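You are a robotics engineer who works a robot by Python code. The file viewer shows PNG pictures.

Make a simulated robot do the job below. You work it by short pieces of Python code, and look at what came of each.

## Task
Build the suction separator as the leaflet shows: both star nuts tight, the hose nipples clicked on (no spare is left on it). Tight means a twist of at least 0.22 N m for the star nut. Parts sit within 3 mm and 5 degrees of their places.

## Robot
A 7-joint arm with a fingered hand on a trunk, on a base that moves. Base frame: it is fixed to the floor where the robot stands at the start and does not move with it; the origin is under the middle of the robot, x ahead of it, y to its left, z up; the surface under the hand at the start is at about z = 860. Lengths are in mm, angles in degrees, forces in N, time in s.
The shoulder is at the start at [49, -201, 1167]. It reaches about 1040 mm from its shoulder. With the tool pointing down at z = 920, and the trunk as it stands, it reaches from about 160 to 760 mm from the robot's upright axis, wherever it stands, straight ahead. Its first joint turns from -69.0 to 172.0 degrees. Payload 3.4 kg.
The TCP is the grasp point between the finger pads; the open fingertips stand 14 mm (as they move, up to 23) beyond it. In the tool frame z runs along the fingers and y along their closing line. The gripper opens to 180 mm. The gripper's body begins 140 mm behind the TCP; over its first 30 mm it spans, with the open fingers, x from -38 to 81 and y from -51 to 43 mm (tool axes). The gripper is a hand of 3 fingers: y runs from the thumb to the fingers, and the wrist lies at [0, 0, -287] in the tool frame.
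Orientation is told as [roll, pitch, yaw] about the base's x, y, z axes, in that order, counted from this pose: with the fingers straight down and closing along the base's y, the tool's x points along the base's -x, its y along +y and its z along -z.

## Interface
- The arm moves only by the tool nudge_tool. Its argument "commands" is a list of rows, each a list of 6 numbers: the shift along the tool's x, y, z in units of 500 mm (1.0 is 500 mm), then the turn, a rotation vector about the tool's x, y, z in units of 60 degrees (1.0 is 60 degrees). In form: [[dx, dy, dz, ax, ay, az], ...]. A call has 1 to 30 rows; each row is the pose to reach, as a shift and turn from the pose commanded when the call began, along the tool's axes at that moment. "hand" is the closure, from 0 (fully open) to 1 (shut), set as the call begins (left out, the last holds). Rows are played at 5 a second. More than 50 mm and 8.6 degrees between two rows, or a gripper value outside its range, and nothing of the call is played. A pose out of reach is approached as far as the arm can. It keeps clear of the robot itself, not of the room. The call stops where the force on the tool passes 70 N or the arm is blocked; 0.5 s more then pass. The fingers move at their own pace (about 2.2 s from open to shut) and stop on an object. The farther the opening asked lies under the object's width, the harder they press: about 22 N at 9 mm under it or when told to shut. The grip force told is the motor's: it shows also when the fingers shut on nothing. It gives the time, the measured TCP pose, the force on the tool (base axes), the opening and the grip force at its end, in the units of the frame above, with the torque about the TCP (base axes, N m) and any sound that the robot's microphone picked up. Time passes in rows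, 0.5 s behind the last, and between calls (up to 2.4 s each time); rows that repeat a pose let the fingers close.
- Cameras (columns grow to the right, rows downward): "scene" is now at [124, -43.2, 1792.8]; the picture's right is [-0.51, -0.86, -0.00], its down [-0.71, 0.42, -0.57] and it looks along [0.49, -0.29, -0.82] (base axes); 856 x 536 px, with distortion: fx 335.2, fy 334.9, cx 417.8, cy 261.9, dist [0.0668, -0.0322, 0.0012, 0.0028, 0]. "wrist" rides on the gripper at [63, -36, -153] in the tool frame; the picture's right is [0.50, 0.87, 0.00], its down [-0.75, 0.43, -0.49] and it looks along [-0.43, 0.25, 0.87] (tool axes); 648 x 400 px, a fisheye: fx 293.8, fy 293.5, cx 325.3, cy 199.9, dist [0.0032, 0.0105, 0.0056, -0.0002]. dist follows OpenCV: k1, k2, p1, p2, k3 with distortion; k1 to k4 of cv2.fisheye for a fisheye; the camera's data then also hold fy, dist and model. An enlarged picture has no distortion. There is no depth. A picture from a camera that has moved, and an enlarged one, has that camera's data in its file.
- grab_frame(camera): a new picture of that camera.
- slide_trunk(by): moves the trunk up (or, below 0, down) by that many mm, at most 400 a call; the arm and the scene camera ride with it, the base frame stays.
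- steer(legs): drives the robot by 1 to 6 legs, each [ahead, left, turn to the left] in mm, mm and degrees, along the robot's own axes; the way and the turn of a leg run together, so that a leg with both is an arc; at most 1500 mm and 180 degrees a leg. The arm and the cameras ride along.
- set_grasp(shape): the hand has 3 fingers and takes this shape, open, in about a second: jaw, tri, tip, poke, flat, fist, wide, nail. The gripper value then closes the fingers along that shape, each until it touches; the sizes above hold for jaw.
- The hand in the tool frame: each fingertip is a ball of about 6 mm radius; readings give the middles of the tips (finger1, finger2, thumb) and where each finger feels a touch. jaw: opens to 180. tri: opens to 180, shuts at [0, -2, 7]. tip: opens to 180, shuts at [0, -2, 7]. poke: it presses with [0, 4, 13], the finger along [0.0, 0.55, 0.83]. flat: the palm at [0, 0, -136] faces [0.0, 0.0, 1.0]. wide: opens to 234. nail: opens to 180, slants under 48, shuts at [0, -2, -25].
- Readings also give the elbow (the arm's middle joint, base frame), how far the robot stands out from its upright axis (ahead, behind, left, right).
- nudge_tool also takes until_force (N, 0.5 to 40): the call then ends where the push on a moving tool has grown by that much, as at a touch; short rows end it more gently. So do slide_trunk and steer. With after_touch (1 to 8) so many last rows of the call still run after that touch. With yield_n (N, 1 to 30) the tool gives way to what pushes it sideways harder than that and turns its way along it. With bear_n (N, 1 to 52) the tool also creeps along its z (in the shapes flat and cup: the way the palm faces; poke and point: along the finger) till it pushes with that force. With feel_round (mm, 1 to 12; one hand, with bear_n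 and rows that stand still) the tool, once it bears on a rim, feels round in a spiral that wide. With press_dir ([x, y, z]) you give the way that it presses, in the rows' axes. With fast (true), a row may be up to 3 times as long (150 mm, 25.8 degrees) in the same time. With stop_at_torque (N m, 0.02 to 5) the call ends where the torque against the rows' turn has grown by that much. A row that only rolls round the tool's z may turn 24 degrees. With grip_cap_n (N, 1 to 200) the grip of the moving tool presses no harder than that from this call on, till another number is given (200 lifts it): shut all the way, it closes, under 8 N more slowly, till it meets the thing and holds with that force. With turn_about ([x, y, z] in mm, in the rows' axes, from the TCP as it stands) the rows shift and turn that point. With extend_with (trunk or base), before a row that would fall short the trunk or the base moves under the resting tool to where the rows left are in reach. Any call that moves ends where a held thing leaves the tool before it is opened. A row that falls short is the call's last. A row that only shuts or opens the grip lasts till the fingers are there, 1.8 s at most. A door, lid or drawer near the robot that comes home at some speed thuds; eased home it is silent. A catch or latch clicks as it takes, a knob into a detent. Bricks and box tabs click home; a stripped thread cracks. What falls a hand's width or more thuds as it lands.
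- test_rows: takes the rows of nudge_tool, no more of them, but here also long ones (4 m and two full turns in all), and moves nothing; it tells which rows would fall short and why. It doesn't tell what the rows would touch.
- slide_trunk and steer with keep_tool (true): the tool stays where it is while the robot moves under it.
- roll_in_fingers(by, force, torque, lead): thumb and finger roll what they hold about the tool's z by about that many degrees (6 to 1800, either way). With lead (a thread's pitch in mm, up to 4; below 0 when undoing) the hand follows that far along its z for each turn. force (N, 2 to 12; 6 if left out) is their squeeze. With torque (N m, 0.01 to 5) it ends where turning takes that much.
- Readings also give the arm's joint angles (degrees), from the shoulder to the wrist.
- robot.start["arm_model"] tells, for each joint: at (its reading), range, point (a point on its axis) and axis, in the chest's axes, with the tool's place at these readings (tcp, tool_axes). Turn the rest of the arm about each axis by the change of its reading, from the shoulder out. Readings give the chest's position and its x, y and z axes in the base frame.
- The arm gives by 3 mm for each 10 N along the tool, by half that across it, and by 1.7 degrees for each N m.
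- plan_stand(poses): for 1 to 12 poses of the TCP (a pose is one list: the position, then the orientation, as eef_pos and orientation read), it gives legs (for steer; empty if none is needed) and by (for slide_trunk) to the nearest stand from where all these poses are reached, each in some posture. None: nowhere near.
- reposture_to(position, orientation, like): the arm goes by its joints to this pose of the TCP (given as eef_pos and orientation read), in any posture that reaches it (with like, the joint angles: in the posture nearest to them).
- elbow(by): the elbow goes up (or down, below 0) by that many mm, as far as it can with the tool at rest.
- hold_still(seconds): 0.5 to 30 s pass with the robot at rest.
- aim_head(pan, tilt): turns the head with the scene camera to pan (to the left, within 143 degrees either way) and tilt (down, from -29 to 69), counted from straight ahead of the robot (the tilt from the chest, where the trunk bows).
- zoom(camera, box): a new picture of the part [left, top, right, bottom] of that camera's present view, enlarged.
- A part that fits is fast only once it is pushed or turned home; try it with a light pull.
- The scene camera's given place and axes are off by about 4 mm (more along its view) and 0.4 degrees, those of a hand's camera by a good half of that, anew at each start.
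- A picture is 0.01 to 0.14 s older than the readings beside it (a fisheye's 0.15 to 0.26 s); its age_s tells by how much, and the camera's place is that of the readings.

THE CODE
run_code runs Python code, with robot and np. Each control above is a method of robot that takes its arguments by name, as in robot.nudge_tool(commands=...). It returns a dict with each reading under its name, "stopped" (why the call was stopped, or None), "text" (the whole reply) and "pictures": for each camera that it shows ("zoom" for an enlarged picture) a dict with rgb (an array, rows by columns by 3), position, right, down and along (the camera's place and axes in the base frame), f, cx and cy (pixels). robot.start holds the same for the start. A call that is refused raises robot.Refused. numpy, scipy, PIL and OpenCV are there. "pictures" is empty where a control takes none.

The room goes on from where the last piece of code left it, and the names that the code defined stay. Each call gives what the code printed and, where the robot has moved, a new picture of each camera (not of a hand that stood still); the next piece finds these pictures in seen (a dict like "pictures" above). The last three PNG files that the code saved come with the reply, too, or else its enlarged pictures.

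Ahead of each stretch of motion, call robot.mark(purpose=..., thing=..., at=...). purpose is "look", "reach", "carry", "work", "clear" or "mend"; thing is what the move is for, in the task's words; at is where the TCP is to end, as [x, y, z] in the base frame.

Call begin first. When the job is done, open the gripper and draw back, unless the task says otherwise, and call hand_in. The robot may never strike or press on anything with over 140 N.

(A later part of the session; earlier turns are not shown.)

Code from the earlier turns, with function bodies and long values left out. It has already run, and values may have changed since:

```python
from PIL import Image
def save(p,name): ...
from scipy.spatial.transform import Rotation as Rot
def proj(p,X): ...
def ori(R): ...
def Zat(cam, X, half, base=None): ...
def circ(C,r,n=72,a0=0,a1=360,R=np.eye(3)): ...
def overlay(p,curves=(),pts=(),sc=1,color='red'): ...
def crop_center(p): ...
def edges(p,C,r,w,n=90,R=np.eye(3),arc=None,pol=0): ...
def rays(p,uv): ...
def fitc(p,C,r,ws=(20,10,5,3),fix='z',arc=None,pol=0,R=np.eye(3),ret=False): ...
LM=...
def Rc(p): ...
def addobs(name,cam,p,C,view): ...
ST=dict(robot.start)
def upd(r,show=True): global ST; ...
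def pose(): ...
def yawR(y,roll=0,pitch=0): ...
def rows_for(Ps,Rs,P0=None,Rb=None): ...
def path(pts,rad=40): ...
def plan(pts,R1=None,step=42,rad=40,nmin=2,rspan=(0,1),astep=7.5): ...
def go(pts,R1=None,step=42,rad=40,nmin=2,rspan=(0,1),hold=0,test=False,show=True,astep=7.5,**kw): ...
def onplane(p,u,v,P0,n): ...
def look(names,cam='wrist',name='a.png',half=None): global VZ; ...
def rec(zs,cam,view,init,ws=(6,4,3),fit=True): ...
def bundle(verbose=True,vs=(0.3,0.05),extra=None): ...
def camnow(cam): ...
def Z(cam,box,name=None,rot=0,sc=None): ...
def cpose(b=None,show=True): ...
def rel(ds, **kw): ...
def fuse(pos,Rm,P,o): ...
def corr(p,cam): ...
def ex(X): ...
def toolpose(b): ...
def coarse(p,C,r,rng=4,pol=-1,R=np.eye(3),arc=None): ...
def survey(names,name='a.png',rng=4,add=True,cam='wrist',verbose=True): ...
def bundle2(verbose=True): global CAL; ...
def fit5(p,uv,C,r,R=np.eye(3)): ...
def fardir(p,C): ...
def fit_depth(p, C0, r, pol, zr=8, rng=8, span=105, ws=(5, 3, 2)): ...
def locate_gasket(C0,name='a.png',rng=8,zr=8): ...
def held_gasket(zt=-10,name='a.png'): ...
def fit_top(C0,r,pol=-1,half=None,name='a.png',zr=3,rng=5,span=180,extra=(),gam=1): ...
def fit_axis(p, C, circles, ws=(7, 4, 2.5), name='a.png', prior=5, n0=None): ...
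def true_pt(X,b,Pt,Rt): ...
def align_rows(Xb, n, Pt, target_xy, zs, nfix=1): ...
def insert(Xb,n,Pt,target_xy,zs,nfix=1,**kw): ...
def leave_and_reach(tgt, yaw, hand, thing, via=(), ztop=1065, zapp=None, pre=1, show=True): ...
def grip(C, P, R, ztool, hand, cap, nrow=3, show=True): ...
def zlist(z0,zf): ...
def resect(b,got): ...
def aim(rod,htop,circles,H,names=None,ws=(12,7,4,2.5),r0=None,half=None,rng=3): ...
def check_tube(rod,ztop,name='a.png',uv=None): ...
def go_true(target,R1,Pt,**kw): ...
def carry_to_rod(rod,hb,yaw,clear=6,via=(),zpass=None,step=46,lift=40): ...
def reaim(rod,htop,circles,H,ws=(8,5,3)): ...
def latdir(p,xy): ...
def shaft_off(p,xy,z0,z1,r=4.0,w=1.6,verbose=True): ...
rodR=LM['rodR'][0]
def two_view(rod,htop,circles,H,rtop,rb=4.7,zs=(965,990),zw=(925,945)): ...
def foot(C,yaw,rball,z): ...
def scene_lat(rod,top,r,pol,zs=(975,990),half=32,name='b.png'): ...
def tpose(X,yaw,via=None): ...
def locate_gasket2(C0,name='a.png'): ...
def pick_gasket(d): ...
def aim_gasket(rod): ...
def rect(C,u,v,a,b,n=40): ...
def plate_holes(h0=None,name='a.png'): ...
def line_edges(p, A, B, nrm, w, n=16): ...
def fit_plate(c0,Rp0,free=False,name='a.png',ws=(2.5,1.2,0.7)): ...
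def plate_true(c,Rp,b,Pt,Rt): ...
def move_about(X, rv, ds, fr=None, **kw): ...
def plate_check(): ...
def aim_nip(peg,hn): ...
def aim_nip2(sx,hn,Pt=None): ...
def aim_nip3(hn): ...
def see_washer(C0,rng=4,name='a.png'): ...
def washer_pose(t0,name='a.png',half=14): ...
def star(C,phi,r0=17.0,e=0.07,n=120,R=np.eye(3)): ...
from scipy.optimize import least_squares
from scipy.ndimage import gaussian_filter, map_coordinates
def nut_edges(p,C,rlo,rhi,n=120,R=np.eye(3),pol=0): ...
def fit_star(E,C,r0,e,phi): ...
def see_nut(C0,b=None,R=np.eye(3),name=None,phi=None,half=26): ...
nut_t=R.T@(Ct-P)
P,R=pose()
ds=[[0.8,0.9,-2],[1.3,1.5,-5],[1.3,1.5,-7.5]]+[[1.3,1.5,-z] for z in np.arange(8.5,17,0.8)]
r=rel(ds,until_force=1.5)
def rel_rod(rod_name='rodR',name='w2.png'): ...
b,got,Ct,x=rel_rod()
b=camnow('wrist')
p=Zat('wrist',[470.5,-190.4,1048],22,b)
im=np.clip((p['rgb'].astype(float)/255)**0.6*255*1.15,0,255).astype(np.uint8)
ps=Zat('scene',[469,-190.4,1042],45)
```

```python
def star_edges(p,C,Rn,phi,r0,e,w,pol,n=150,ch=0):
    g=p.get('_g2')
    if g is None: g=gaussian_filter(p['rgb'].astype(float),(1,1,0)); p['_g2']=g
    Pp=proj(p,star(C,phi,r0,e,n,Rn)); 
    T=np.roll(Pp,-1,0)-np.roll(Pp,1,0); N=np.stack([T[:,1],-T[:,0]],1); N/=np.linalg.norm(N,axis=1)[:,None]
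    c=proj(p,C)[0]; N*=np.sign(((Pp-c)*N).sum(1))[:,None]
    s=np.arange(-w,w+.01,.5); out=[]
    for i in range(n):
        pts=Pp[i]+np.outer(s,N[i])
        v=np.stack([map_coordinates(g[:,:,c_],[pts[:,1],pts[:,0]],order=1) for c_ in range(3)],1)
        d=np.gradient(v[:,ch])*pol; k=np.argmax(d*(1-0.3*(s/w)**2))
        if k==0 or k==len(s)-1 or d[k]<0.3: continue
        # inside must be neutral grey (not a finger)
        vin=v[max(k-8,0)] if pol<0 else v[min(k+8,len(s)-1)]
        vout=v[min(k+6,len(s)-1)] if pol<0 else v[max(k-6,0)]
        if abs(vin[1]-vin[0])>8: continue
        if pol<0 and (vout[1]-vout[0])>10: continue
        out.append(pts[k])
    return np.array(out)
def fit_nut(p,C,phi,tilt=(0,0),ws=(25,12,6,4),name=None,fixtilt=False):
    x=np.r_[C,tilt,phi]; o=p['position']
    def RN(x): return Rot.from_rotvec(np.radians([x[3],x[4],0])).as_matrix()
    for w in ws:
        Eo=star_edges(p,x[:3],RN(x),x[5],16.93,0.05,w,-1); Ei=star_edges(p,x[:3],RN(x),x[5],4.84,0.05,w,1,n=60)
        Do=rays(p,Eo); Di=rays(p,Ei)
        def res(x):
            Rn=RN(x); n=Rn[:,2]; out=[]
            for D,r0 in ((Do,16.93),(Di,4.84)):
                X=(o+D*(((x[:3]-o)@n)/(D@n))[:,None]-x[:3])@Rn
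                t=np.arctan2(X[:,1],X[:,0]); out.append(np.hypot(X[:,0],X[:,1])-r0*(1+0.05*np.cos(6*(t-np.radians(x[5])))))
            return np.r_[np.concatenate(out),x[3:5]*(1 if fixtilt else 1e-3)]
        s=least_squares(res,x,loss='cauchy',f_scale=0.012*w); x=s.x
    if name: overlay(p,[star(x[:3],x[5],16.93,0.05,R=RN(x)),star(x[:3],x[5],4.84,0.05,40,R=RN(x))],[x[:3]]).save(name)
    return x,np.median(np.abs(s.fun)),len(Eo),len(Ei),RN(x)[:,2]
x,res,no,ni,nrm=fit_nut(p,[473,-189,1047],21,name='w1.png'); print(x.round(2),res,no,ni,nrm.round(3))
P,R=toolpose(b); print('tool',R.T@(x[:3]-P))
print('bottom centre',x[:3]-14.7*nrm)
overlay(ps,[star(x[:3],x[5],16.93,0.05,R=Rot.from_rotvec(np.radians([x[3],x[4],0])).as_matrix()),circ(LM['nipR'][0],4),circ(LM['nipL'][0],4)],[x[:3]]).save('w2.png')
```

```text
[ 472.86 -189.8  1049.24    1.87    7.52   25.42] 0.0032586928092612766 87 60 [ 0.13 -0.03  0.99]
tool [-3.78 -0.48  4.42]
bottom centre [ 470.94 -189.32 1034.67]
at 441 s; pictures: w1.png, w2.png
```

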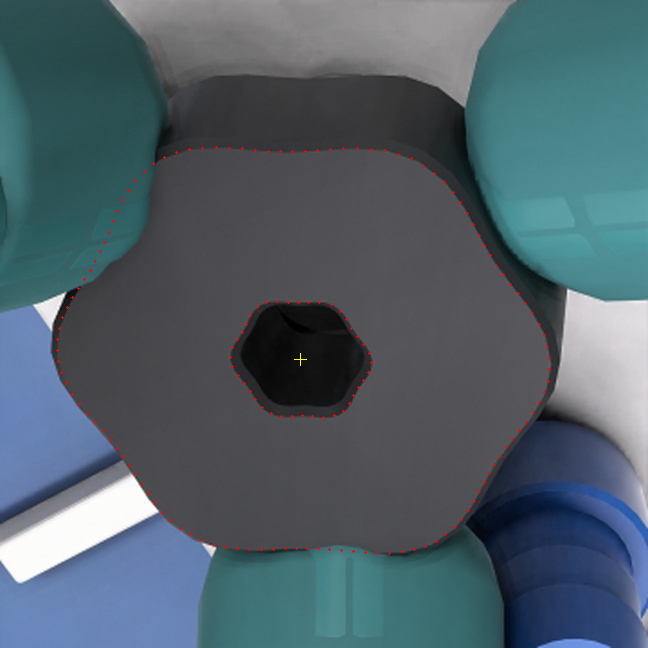

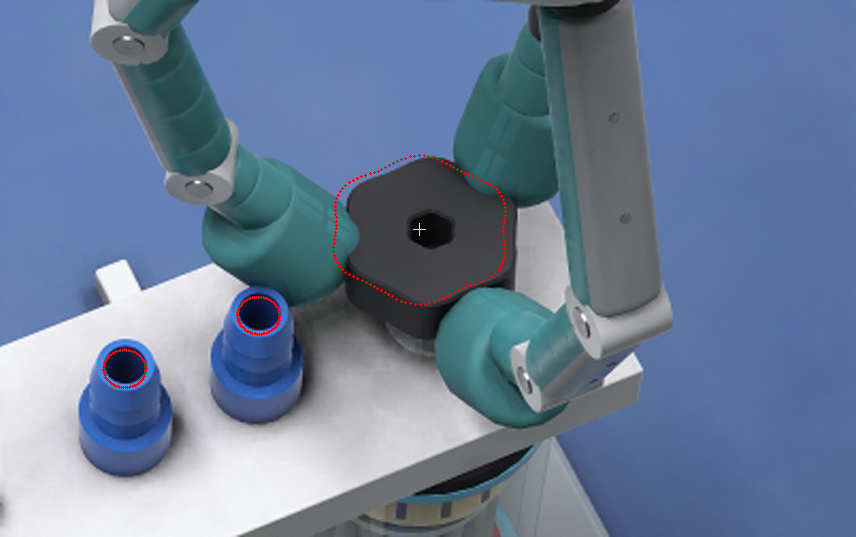

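```python
bs=camnow('scene')
def tri_nut(xw,pw,verbose=True):
    # offsets of each camera at the nipple bores
    offs={}
    for cam in ('wrist','scene'):
        bb,got=survey(['nipR','nipL'],None,rng=4,add=False,cam=cam,verbose=verbose)
        offs[cam]=np.mean([got[k][1]-(LM[k][0]+[0.7,0.2,0]) for k in got],0)
    return offs
offs=tri_nut(x,p); print(offs)
ps=Zat('scene',[471,-190.4,1050],26,bs)
Rn=Rot.from_rotvec(np.radians([x[3],x[4],0])).as_matrix()
for z in [1049.24,1051,1052.5,1054]:
    k=(z-p['position'][2])/(x[2]-p['position'][2]); C=p['position']+(x[:3]-p['position'])*k
    print(z,(C-offs['wrist']).round(2),round(16.93*k,2),proj(ps,C-offs['wrist']+offs['scene']).round(1))
im=np.clip((ps['rgb'].astype(float)/255)**0.6*255*1.15,0,255).astype(np.uint8); Image.fromarray(im).save('w1.png')
Ei=star_edges(ps,np.array([471,-191.3,1051.5]),Rn,x[5],4.8,0.05,18,1,n=60); print(Ei.mean(0),len(Ei), ps['rgb'].shape)
```

```text
nipR d [0.89 0.43] r 4.00/4.00 q 1.00 sc 5.0 
nipL d [0.93 0.6 ] r 4.00/4.00 q 1.00 sc 5.0 
nipR d [ 0.76 -0.54] r 3.96/4.00 q 1.00 sc 5.0 
nipL d [ 0.81 -0.5 ] r 3.97/4.00 q 1.00 sc 5.0 
{'wrist': array([0.21, 0.31, 0.  ]), 'scene': array([ 0.09, -0.72,  0.  ])}
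1049.24 [ 472.65 -190.12 1049.24] 16.93 [[432.4 265.7]]
1051 [ 472.11 -190.78 1051.  ] 16.74 [[437.3 261.8]]
1052.5 [ 471.65 -191.35 1052.5 ] 16.58 [[441.5 258.5]]
1054 [ 471.19 -191.91 1054.  ] 16.41 [[445.7 255.1]]
[439.21 267.52] 60 (537, 856, 3)
at 441 s; pictures: w1.png
```

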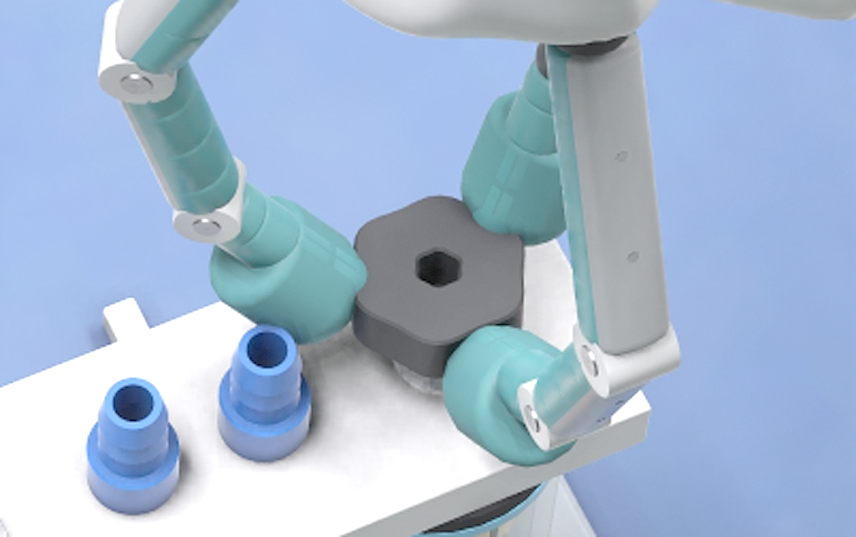

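```python
P,R=pose()
robot.mark(purpose='mend',thing='star nut',at=(P+[0,0.5,-2.5]).tolist())
r=rel([[0,0,0],[0,0.3,-1],[0,0.5,-2.5],[0,0.5,-2.5],[0,0.5,-2.5]],hand=0.795)
def nut_state(C0,phi,tilt=(0,0),name='w1.png',names=('nipR','nipL')):
    b,got=survey(list(names),None,rng=4,add=False,verbose=False)
    off=np.mean([got[k][1]-(LM[k][0]+[0.7,0.2,0]) for k in got],0) if got else np.zeros(3)
    p=Zat('wrist',C0,24,b)
    x,res,no,ni,nrm=fit_nut(p,C0,phi,tilt,ws=(35,20,12,6,4),name=name)
    P,R=toolpose(b)
    print('nut',(x[:3]-off).round(2),'tilt',x[3:5].round(1),'phi %.1f'%x[5],'res %.3f'%res,no,ni,'tool',(R.T@(x[:3]-P)).round(2),'off',off.round(2),len(got))
    return x,off,p,b
x,off,p,b=nut_state([470.5,-190,1049],24)
ps=Zat('scene',[469,-190.4,1042],45); save(ps,'w2.png')
```

```text
t: 442.7
eef_pos: [470.0, -191.1, 1049.5]
orientation: [0.1, -0.2, 23.0]
contact_force: [0.6, 0.4, 0.2]
mean force: [0.26, 0.48, 0.29]
torque: [0.02, 0.03, -0.04]
finger_gap: 37.6
grip_force: 0.0
fingertips: [[22.0, 13.0, 6.9], [-22.0, 13.7, 7.3], [-0.1, -25.1, 7.6]]
joint angles: [71.6, 75.7, -60.0, 131.2, 93.7, -101.6, -58.6]
joints allow a turn about the tool's z of: [230.0, -110.0]
robot x, y, heading: [39.7, 156.9, -0.2]
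chest position: [49.7, 150.0, 1291.5]
nut [ 470.35 -188.38 1038.23] tilt [-0.1 -0.1] phi 20.1 res 0.002 150 60 tool [-1.1   1.38 11.4 ] off [ 0.2  -1.05  0.  ] 2
at 443 s; pictures: scene, wrist, w1.png, w2.png
```

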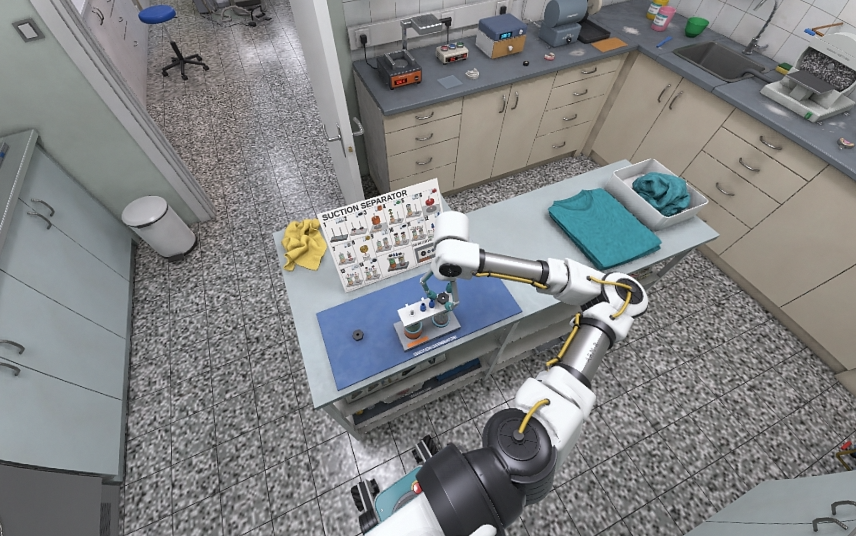

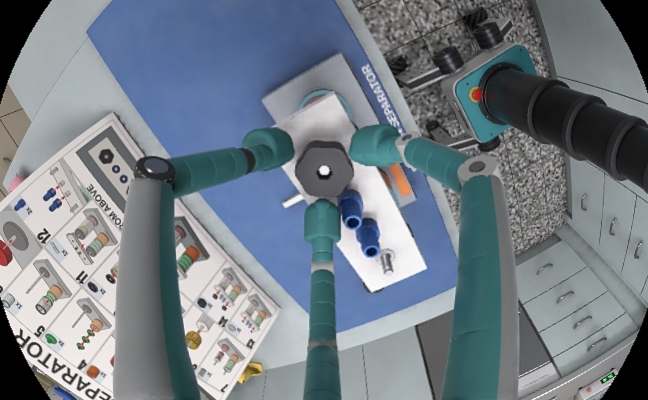

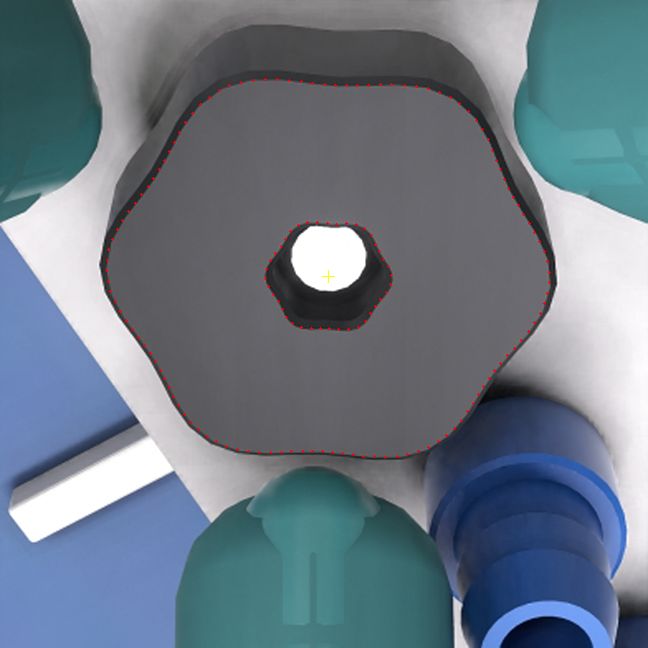

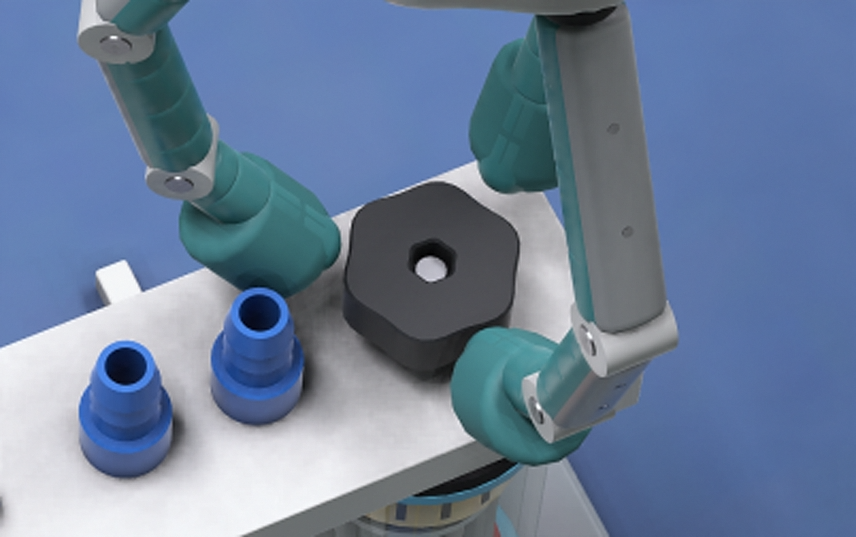

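```python
pz=Zat('wrist',rodR+[0.2,-1,0],10,b)
C1,sc=coarse(pz,rodR+[0.2,-1,0],2.97,3,-1); C2,r2,q=fitc(pz,C1,2.97,ws=(6,4,3),pol=-1); print(C2,r2,q)
overlay(pz,[circ(C2,r2)],[C2]).save('w1.png')
o=p['position']; d=x[:3]-o
# point of the nut-centre ray nearest to the rod axis
k=((C2[:2]-o[:2])@d[:2])/(d[:2]@d[:2]); print(k,o+k*d,16.93*k)
P,R=toolpose(b); print('P',P,'rod in tool',R.T@(C2-P))
```

```text
[ 469.56 -190.79 1038.  ] 2.9775866812890284 0.9397590361445783
0.9773074483147653 [ 469.54 -190.78 1041.92] 16.545815099968976
P [ 470.07 -191.15 1049.63] rod in tool [ 0.35  0.52 11.63]
at 443 s; pictures: w1.png
```

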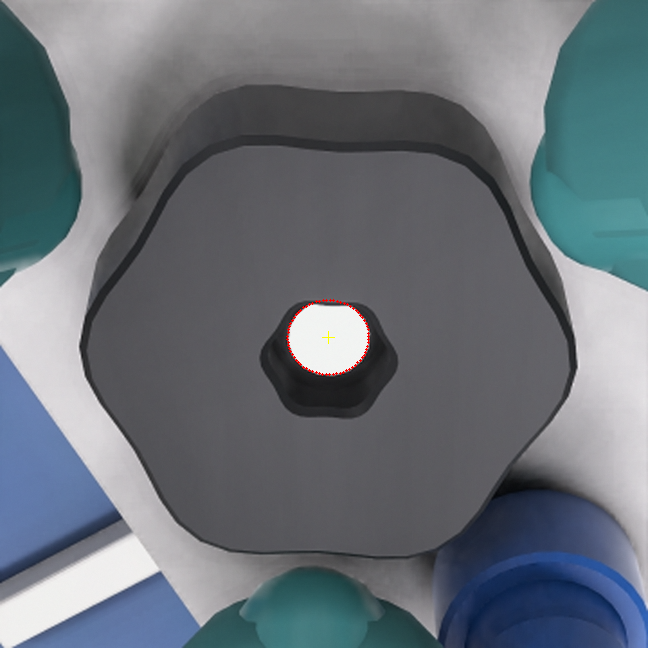

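```python
NR0=16.55
P,R=pose()
d=R@np.array([-0.45,1.1,0])+[0,0,-6.4]
robot.mark(purpose='reach',thing='star nut',at=(P+d).tolist())
r=rel([d*0.5,d,d])
robot.mark(purpose='work',thing='star nut',at=(P+d).tolist())
r=rel([[0,0,0]]*3,hand=1.0,grip_cap_n=8)
def fit_nut2(p,axis_xy,z,phi,name=None):
    # nut level and on the rod: fit centre with true size
    k=16.93/NR0; C=p['position']+(np.r_[axis_xy,z]-p['position'])*k
    best=None
    for ph in ([phi] if phi is not None else [0,15,30,45]):
        try: o_=fit_nut(p,C,ph,ws=(30,16,8,4),fixtilt=True)
        except Exception as e: continue
        if best is None or o_[1]<best[1]: best=o_
    x,res,no,ni,n=best
    if name: overlay(p,[star(x[:3],x[5],16.93,0.05),star(x[:3],x[5],4.84,0.05,40)],[x[:3]]).save(name)
    Ct=p['position']+(x[:3]-p['position'])/k
    return Ct,x[5]%60,res
def look_nut(rod,z,phi=None,name='w1.png'):
    b=camnow('wrist'); p=Zat('wrist',np.r_[rod[:2],z],24,b)
    Ct,ph,res=fit_nut2(p,rod[:2],z,phi,name)
    P,R=toolpose(b)
    pz=Zat('wrist',np.r_[Ct[:2],1038],10,b); out=dict(C=Ct,phi=ph,res=res,tool=R.T@(Ct-P))
    try:
        C1,sc=coarse(pz,np.r_[Ct[:2],1038],2.97,2,-1); C2,r2,q=fitc(pz,C1,2.97,ws=(6,4,3),pol=-1)
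        o=p['position']; d=Ct-o; k=((C2[:2]-o[:2])@d[:2])/(d[:2]@d[:2]); out.update(zrel=(o+k*d)[2],rod_t=R.T@(C2-P),r2=r2)
    except Exception as e: print(e)
    print({k:np.round(v,2).tolist() for k,v in out.items()})
    return out
s=look_nut(rodR,1041.9,20)
```

```text
t: 443.5
eef_pos: [469.5, -188.8, 1043.3]
orientation: [0.1, -0.1, 23.0]
contact_force: [-0.4, 0.7, -0.5]
torque: [-0.03, -0.03, -0.02]
finger_gap: 37.6
grip_force: 0.0
fingertips: [[22.0, 13.0, 6.9], [-22.0, 13.7, 7.3], [-0.1, -25.1, 7.6]]
joint angles: [71.0, 75.5, -60.3, 131.4, 92.9, -101.0, -58.4]
joints allow a turn about the tool's z of: [230.0, -110.0]
robot x, y, heading: [39.7, 156.9, -0.2]
chest position: [49.8, 149.9, 1291.5]
t: 445.1
eef_pos: [469.5, -188.9, 1042.9]
orientation: [0.1, -0.1, 23.0]
contact_force: [-0.4, 0.1, 0.4]
mean force: [0.31, -0.62, -0.29]
torque: [0.0, 0.03, 0.01]
finger_gap: 32.2
grip_force: 7.1
fingertips: [[19.2, 11.0, 7.3], [-17.2, 11.3, 7.0], [-0.1, -21.7, 7.2]]
touch: [[16.5, 9.7, 7.4], [-15.5, 8.2, 7.1], [-0.6, -17.3, 7.4]]
joint angles: [70.9, 75.6, -60.3, 131.4, 92.9, -100.9, -58.4]
joints allow a turn about the tool's z of: [230.0, -110.0]
robot x, y, heading: [39.7, 156.9, -0.2]
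chest position: [49.8, 149.7, 1291.5]
{'C': [469.24, -190.09, 1041.37], 'phi': 20.16, 'res': 0.0, 'tool': [1.0, -0.93, 1.7], 'zrel': 1041.82, 'rod_t': [1.2, -1.02, 5.07], 'r2': 2.98}
at 445 s; pictures: scene, wrist, w1.png
```

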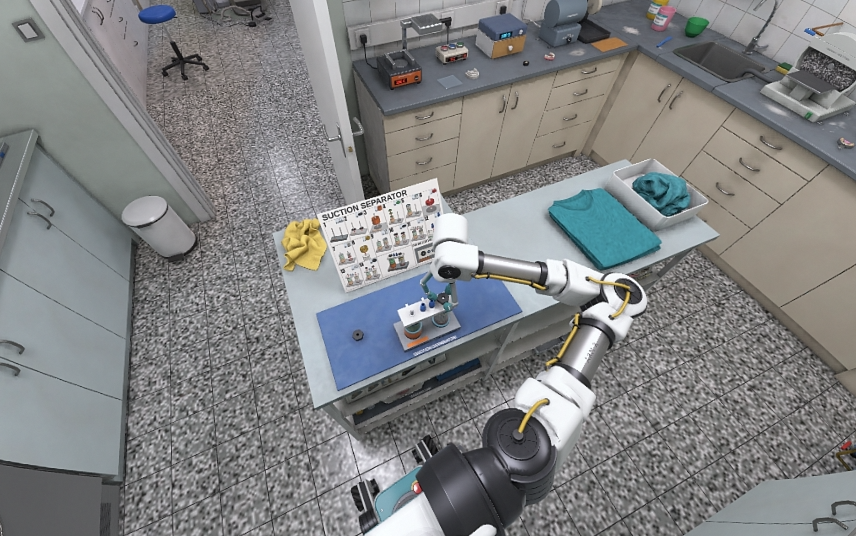

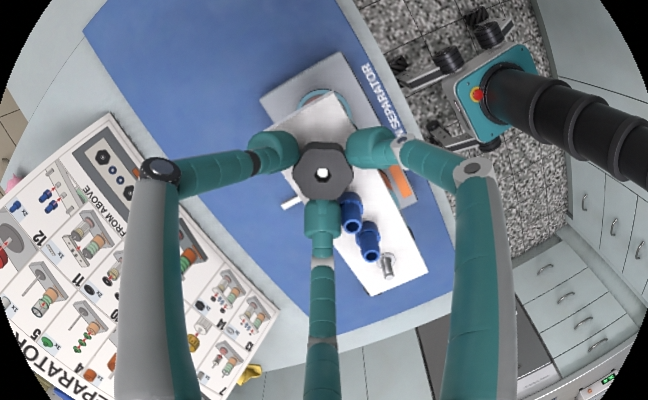

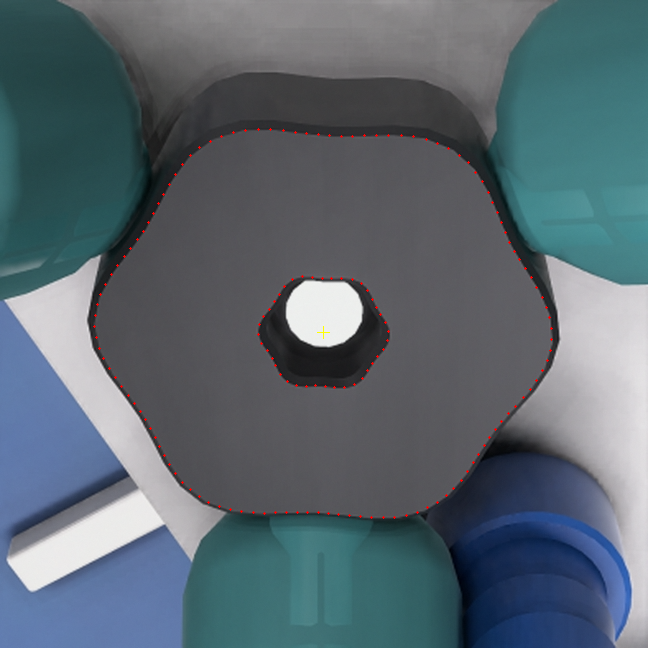

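```python
P,R=pose()
robot.mark(purpose='work',thing='star nut',at=(P+[0,0,-0.5]).tolist())
r=upd(robot.nudge_tool(commands=[[0,0,0.2/500,0,0,10/60],[0,0,0.4/500,0,0,22/60],[0,0,0.5/500,0,0,30/60]],stop_at_torque=0.15))
s=look_nut(rodR,1041.9,50,name='w1.png')
if not r['stopped']:
    r=upd(robot.roll_in_fingers(by=25,torque=0.12,lead=1.25))
    s=look_nut(rodR,1041.7,None,name='w2.png')
```

```text
t: 446.8
eef_pos: [469.3, -189.0, 1042.9]
orientation: [0.2, 0.1, -6.7]
contact_force: [-0.2, -1.5, -0.6]
torque: [-0.04, -0.01, 0.04]
finger_gap: 32.3
grip_force: 7.7
fingertips: [[19.2, 11.0, 7.3], [-17.2, 11.3, 7.0], [-0.1, -21.7, 7.2]]
touch: [[14.7, 8.6, 7.1], [-15.4, 8.1, 6.8], [-0.7, -18.4, 6.2]]
joint angles: [70.3, 75.5, -59.7, 131.4, 92.9, -101.1, -28.7]
joints allow a turn about the tool's z of: [200.0, -140.0]
robot x, y, heading: [39.7, 156.9, -0.2]
chest position: [49.4, 149.4, 1291.2]
{'C': [468.45, -190.02, 1041.74], 'phi': 52.19, 'res': 0.0, 'tool': [0.97, -1.24, 1.33], 'zrel': 1041.87, 'rod_t': [1.0, -1.31, 5.08], 'r2': 2.98}
t: 453.0
eef_pos: [469.5, -189.7, 1045.4]
orientation: [0.4, 0.2, -31.6]
contact_force: [-0.7, -0.1, 0.2]
mean force: [0.01, -0.72, -0.5]
torque: [0.0, 0.0, 0.01]
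finger_gap: 44.6
grip_force: 0.2
fingertips: [[24.4, 14.1, 7.1], [-23.7, 13.6, 7.3], [-0.5, -27.9, 6.7]]
joint angles: [66.0, 74.9, -54.3, 131.3, 92.8, -102.6, -3.8]
robot x, y, heading: [39.7, 156.9, -0.2]
chest position: [49.7, 149.5, 1289.2]
fingers rolled: 25.0
strokes: 1
{'C': [468.13, -190.09, 1042.52], 'phi': 27.78, 'res': 0.0, 'tool': [1.03, -1.13, 2.8], 'zrel': 1041.72, 'rod_t': [0.69, -0.97, 7.32], 'r2': 2.99}
at 453 s; pictures: scene, wrist, w1.png, w2.png
```

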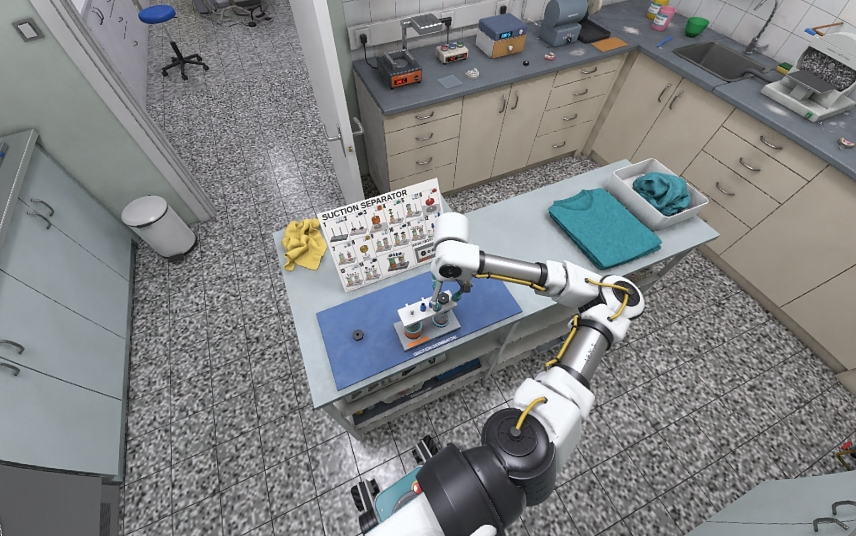

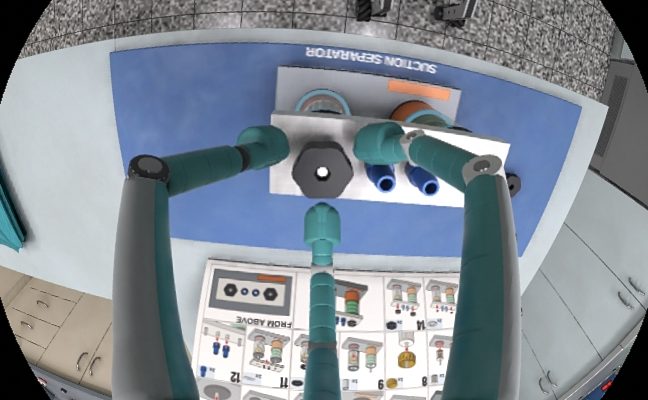

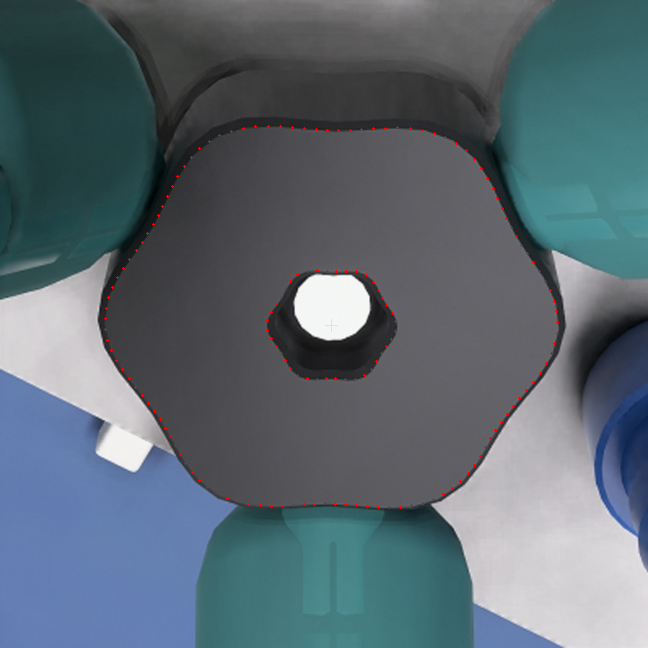

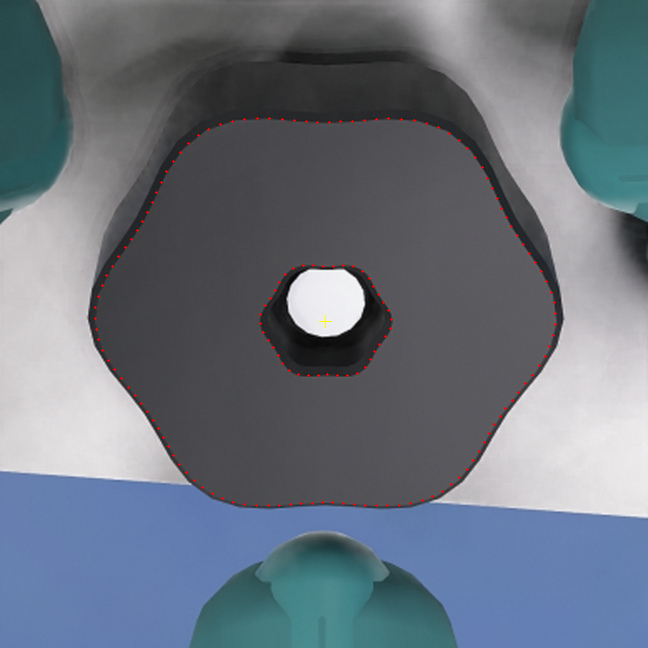

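```python
def roll_rows(a,dxyz=(0,0,0),amax=23.5,zprof=None,ramp=1.5,pre=0,post=0):
    # rows that roll by a degrees about the tool z; dxyz = tool-frame shift at the end
    n=max(2,int(np.ceil(abs(a)/amax)))
    while True:
        k=np.arange(n)+.5; v=np.minimum(1,np.minimum(k,n-k)/ramp+0.15); u=np.cumsum(v)/v.sum()
        if np.diff(np.r_[0,u]).max()*abs(a)<=amax: break
        n+=1
    rows=[[0.]*6]*pre
    for i,t in enumerate(u):
        d=np.array(dxyz,float)*t
        if zprof is not None: d[2]=zprof(i,n)
        rows.append([*(d/500),0,0,a*t/60])
    rows+= [rows[-1]]*post
    return [list(map(float,r_)) for r_ in rows]
P,R=pose()
robot.mark(purpose='reach',thing='star nut',at=[469.5,-189.5,1056.5])
rows=[[0,0,-5/500,0,0,-5/60],[0,0,-10/500,0,0,-13/60],[0,0,-12.5/500,0,0,-21/60]]
print(robot.test_rows(commands=roll_rows(-150))['text'])
r=upd(robot.nudge_tool(commands=rows))
yaw=ST['orientation'][2]
r=upd(robot.nudge_tool(commands=roll_rows(-(118-yaw)),hand=0.95,grip_cap_n=10))
b=camnow('wrist'); p=Zat('wrist',np.r_[rodR[:2],1042],34,b); save(p,'w1.png')
ps=Zat('scene',[469,-190.4,1042],45); save(ps,'w2.png')
```

```text
every row is in reach
fingertips at the last pose, as now bent (base frame): [[469.0, -218.0, 1037.0], [446.0, -176.0, 1037.0], [495.0, -177.0, 1037.0]]
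t: 454.1
eef_pos: [470.3, -190.3, 1055.4]
orientation: [0.2, 0.0, -10.9]
contact_force: [-0.5, 0.4, -0.1]
torque: [0.06, -0.01, 0.01]
finger_gap: 44.6
grip_force: 0.0
fingertips: [[24.4, 14.1, 7.1], [-23.7, 13.6, 7.3], [-0.5, -27.9, 6.7]]
joint angles: [66.6, 74.6, -52.9, 131.2, 93.9, -104.3, -24.3]
joints allow a turn about the tool's z of: [190.0, -140.0]
robot x, y, heading: [39.7, 156.9, -0.2]
chest position: [49.7, 149.5, 1289.2]
t: 456.1
eef_pos: [469.4, -190.9, 1055.8]
orientation: [-0.1, 0.1, 118.2]
contact_force: [-0.3, -0.4, -0.2]
torque: [-0.04, 0.0, 0.06]
finger_gap: 12.6
grip_force: 0.1
fingertips: [[5.0, 0.3, 4.2], [-6.4, 3.0, 5.3], [0.3, -6.6, 4.2]]
joint angles: [64.4, 74.1, -51.0, 131.1, 93.2, -104.9, -153.5]
joints allow a turn about the tool's z of: [320.0, -10.0]
robot x, y, heading: [39.7, 156.8, -0.2]
chest position: [48.0, 149.9, 1291.7]
at 456 s; pictures: scene, wrist, w1.png, w2.png
```

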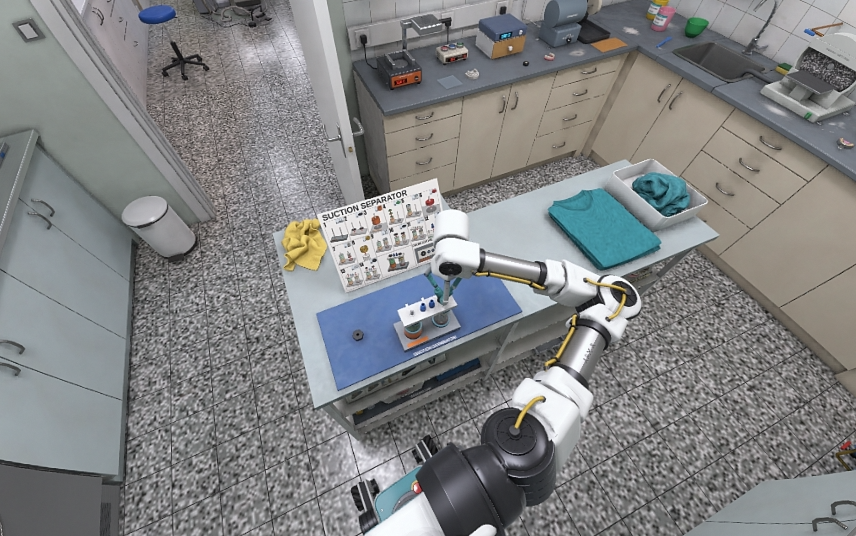

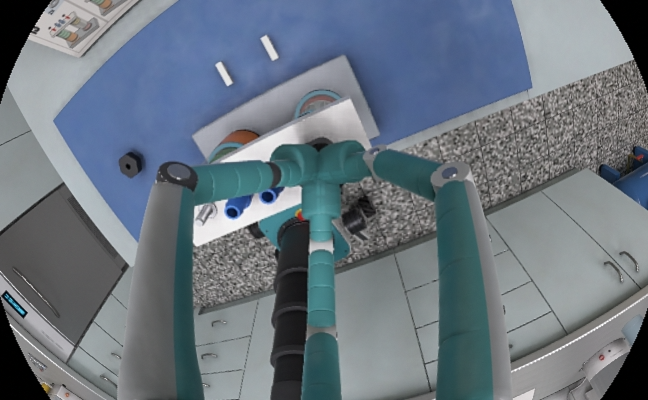

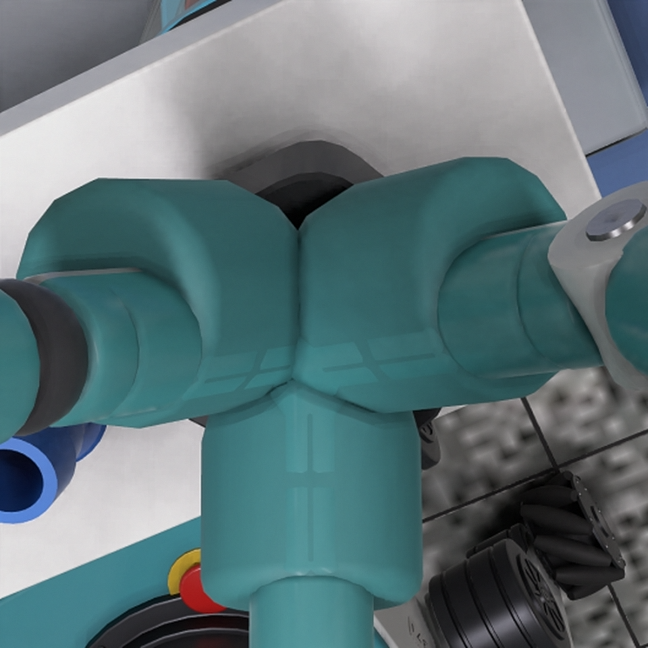

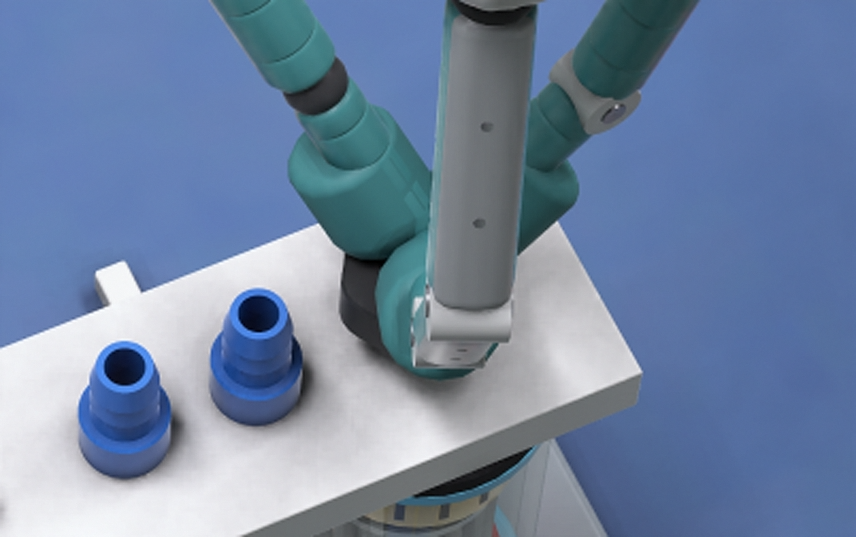

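```python
r=rel([[0,0.3,0],[0,0.5,-0.5],[0,0.5,-1],[0,0.5,-1.6],[0,0.5,-2.2],[0,0.5,-2.8],[0,0.5,-3.4]],hand=0.92,until_force=2)
ps=Zat('scene',[469,-190.4,1042],45); save(ps,'w2.png')
```

```text
t: 456.8
eef_pos: [470.5, -191.2, 1056.6]
orientation: [-0.2, 0.2, 118.1]
contact_force: [0.1, 1.0, 3.6]
torque: [-0.01, -0.01, 0.04]
finger_gap: 14.8
grip_force: 0.0
fingertips: [[12.4, 7.3, 7.4], [-11.2, 6.5, 7.1], [-0.2, -13.6, 6.6]]
touch: [[11.7, 7.9, 14.4], [-10.6, 7.1, 15.2], [0.1, -14.9, 14.0]]
joint angles: [64.5, 74.0, -50.9, 131.1, 93.3, -105.0, -153.3]
joints allow a turn about the tool's z of: [320.0, -10.0]
robot x, y, heading: [39.8, 156.9, -0.2]
chest position: [47.9, 150.0, 1291.7]
stopped in row 1: the force on the tool changed by as much as was asked; the commanded pose now lies on the row's line, as far along as the tool got
at 457 s; pictures: scene, wrist, w2.png
```

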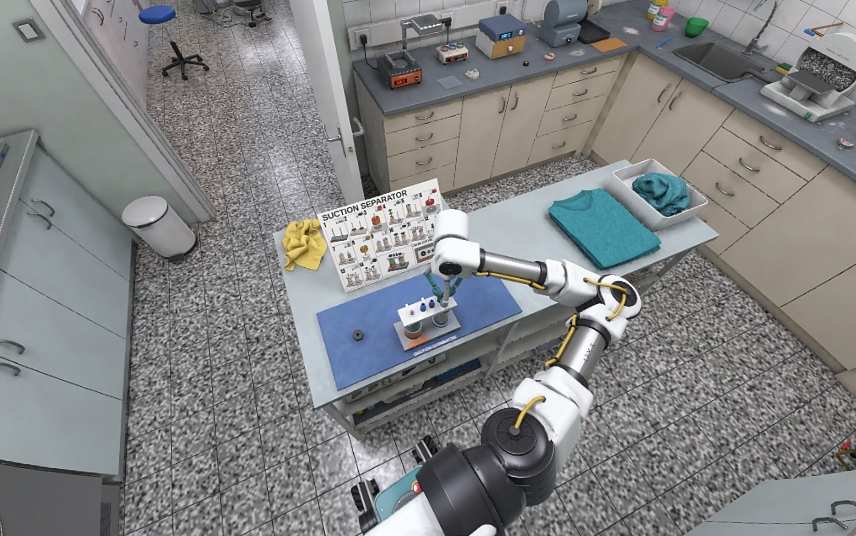

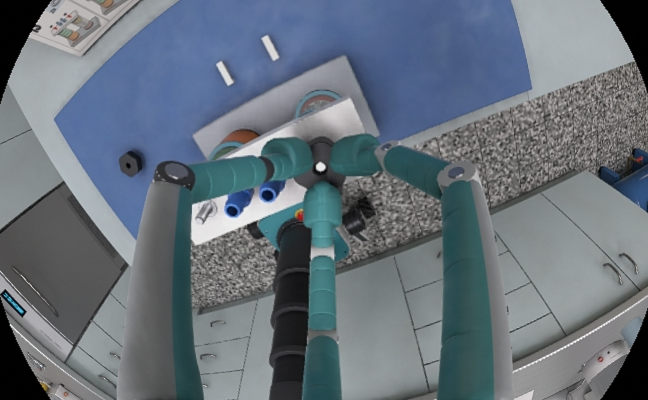

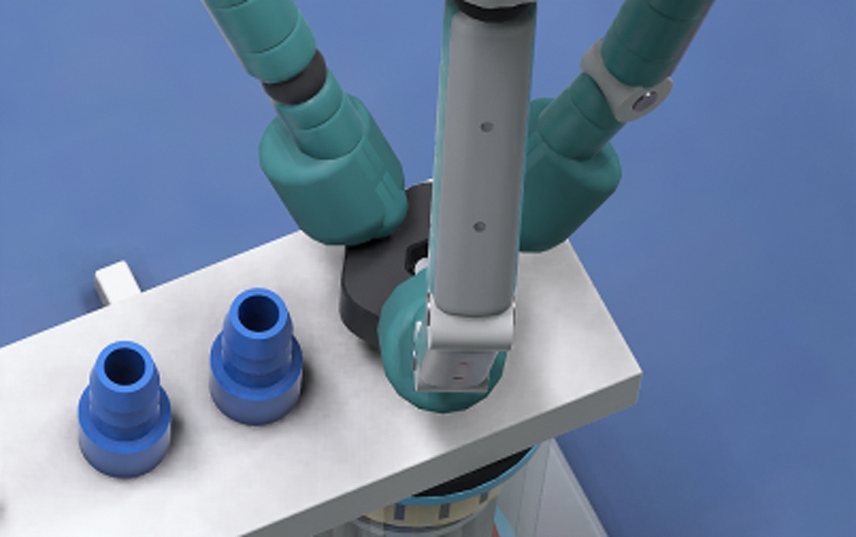

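```python
def look_hole(rod,z,name='w1.png',show=True):
    b=camnow('wrist'); P,R=toolpose(b)
    C0=np.r_[rod[:2],1038.]
    pz=Zat('wrist',C0,10,b)
    C1,sc=coarse(pz,C0,2.97,3,-1); C2,r2,q=fitc(pz,C1,2.97,ws=(6,4,3),pol=-1)
    # hole of the nut: level, on the rod axis; unknown height and angle
    g=gaussian_filter(pz['rgb'].astype(float),(1,1,0)); pz['_g2']=g
    best=None; k=NR0/16.93
    n=72
    for zz in np.arange(z-2.0,z+1.5,0.08):
        for ph in range(0,60,2):
            sc_=0
            for r0,pol,dr in ((4.84*k,1,0.18),(NR0,-1,0.18)):
                a=proj(pz,star(np.r_[C2[:2],zz],ph,r0-dr,0.05,n)); c=proj(pz,star(np.r_[C2[:2],zz],ph,r0+dr,0.05,n))
                va=np.stack([map_coordinates(g[:,:,j],[a[:,1],a[:,0]],order=1) for j in (0,1)],1); vc=np.stack([map_coordinates(g[:,:,j],[c[:,1],c[:,0]],order=1) for j in (0,1)],1)
                ok=(np.abs(va[:,1]-va[:,0])<8)&(np.abs(vc[:,1]-vc[:,0])<8)&(np.maximum(va[:,0],vc[:,0])<150)
                sc_+=np.clip((vc[:,0]-va[:,0])*pol,-15,15)[ok].sum()
            if best is None or sc_>best[0]: best=(sc_,zz,ph)
    _,zz,ph=best
    if name: overlay(pz,[star(np.r_[C2[:2],zz],ph,NR0,0.05),star(np.r_[C2[:2],zz],ph,4.84*k,0.05,40),circ(C2,r2,30)],[]).save(name)
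    out=dict(z=zz,phi=ph,score=best[0],rod_t=R.T@(C2-P),rod=C2,r2=r2)
    if show: print({k:np.round(v,2).tolist() for k,v in out.items()})
    return out
s=look_hole(rodR,1041.7)
```

```text
{'z': 1042.42, 'phi': 8, 'score': 532.1, 'rod_t': [-1.38, -1.08, 18.73], 'rod': [470.8, -189.57, 1038.0], 'r2': 2.98}
at 457 s; pictures: w1.png
```

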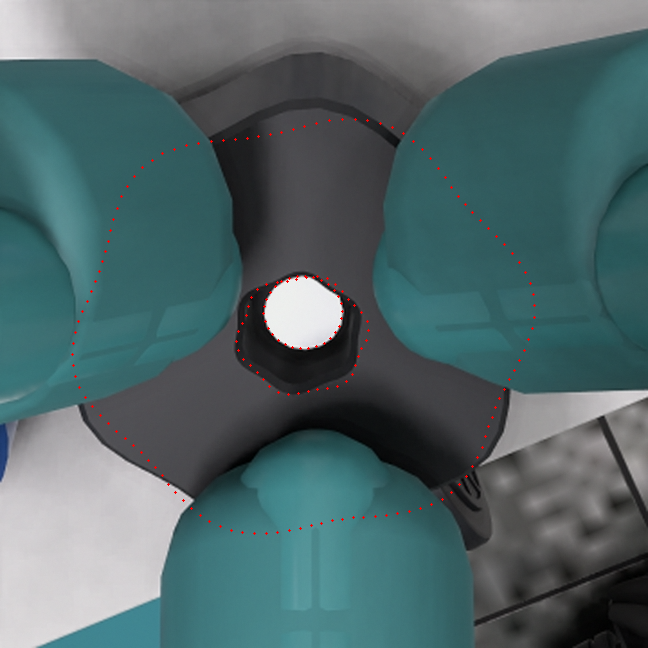

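```python
def look_hole(rod,z,name='w1.png',phis=(0,10,20,30,40,50)):
    b=camnow('wrist'); P,R=toolpose(b)
    C0=np.r_[rod[:2],1038.]
    pz=Zat('wrist',C0,10,b)
    C1,sc=coarse(pz,C0,2.97,3,-1); C2,r2,q=fitc(pz,C1,2.97,ws=(6,4,3),pol=-1)
    k=16.93/NR0; o=pz['position']; C=o+(np.r_[C2[:2],z]-o)*k
    best=None
    for ph in phis:
        try: x,res,no,ni,n=fit_nut(pz,C,ph,ws=(14,8,4,3),fixtilt=True)
        except Exception as e: continue
        if no>12 and (best is None or res/(no+ni)<best[1]): best=(x,res/(no+ni),res,no,ni)
    x=best[0]; d=x[:3]-o; kk=((C2[:2]-o[:2])@d[:2])/(d[:2]@d[:2])
    if name: overlay(pz,[star(x[:3],x[5],16.93,0.05),star(x[:3],x[5],4.84,0.05,40),circ(C2,r2,30)],[]).save(name)
    out=dict(z=(o+kk*d)[2],phi=x[5]%60,res=best[2]*100,n=best[3:],rod_t=R.T@(C2-P),r2=r2)
    print({k:np.round(v,2).tolist() for k,v in out.items()})
    return out
s=look_hole(rodR,1041.7,'w1.png')
P,R=pose()
robot.mark(purpose='work',thing='star nut',at=(P+[0,0,-1.5]).tolist())
rows=roll_rows(310,dxyz=(-1.5,0,0),pre=1)
# centre on the rod within the first rows
for i,r_ in enumerate(rows): r_[0]=-1.2/500*min(1,i/3); r_[1]=-0.2/500*min(1,i/3)
print(len(rows))
r=upd(robot.nudge_tool(commands=rows,bear_n=7))
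s=look_hole(rodR,1040.8,'w2.png')
```

```text
{'z': 1041.96, 'phi': 22.3, 'res': 0.41, 'n': [43, 57], 'rod_t': [-1.38, -1.08, 18.73], 'r2': 2.98}
16
t: 460.9
eef_pos: [471.4, -189.6, 1056.7]
orientation: [0.2, 0.3, 168.3]
contact_force: [0.3, -0.9, 3.8]
torque: [-0.01, -0.01, 0.0]
finger_gap: 15.7
grip_force: 0.0
fingertips: [[13.3, 7.2, 7.3], [-13.4, 6.1, 7.1], [-0.2, -13.6, 6.6]]
touch: [[11.7, 7.1, 13.8], [-12.7, 6.0, 14.0], [-0.9, -15.5, 14.4]]
joint angles: [61.7, 73.2, -47.6, 131.3, 92.7, -106.3, 156.9]
joints allow a turn about the tool's z of: [10.0, -320.0]
robot x, y, heading: [39.7, 156.9, -0.2]
chest position: [47.7, 150.3, 1291.7]
{'z': 1041.38, 'phi': 33.14, 'res': 0.2, 'n': [59, 60], 'rod_t': [-0.09, -1.84, 18.64], 'r2': 2.98}
at 461 s; pictures: scene, wrist, w1.png, w2.png
```

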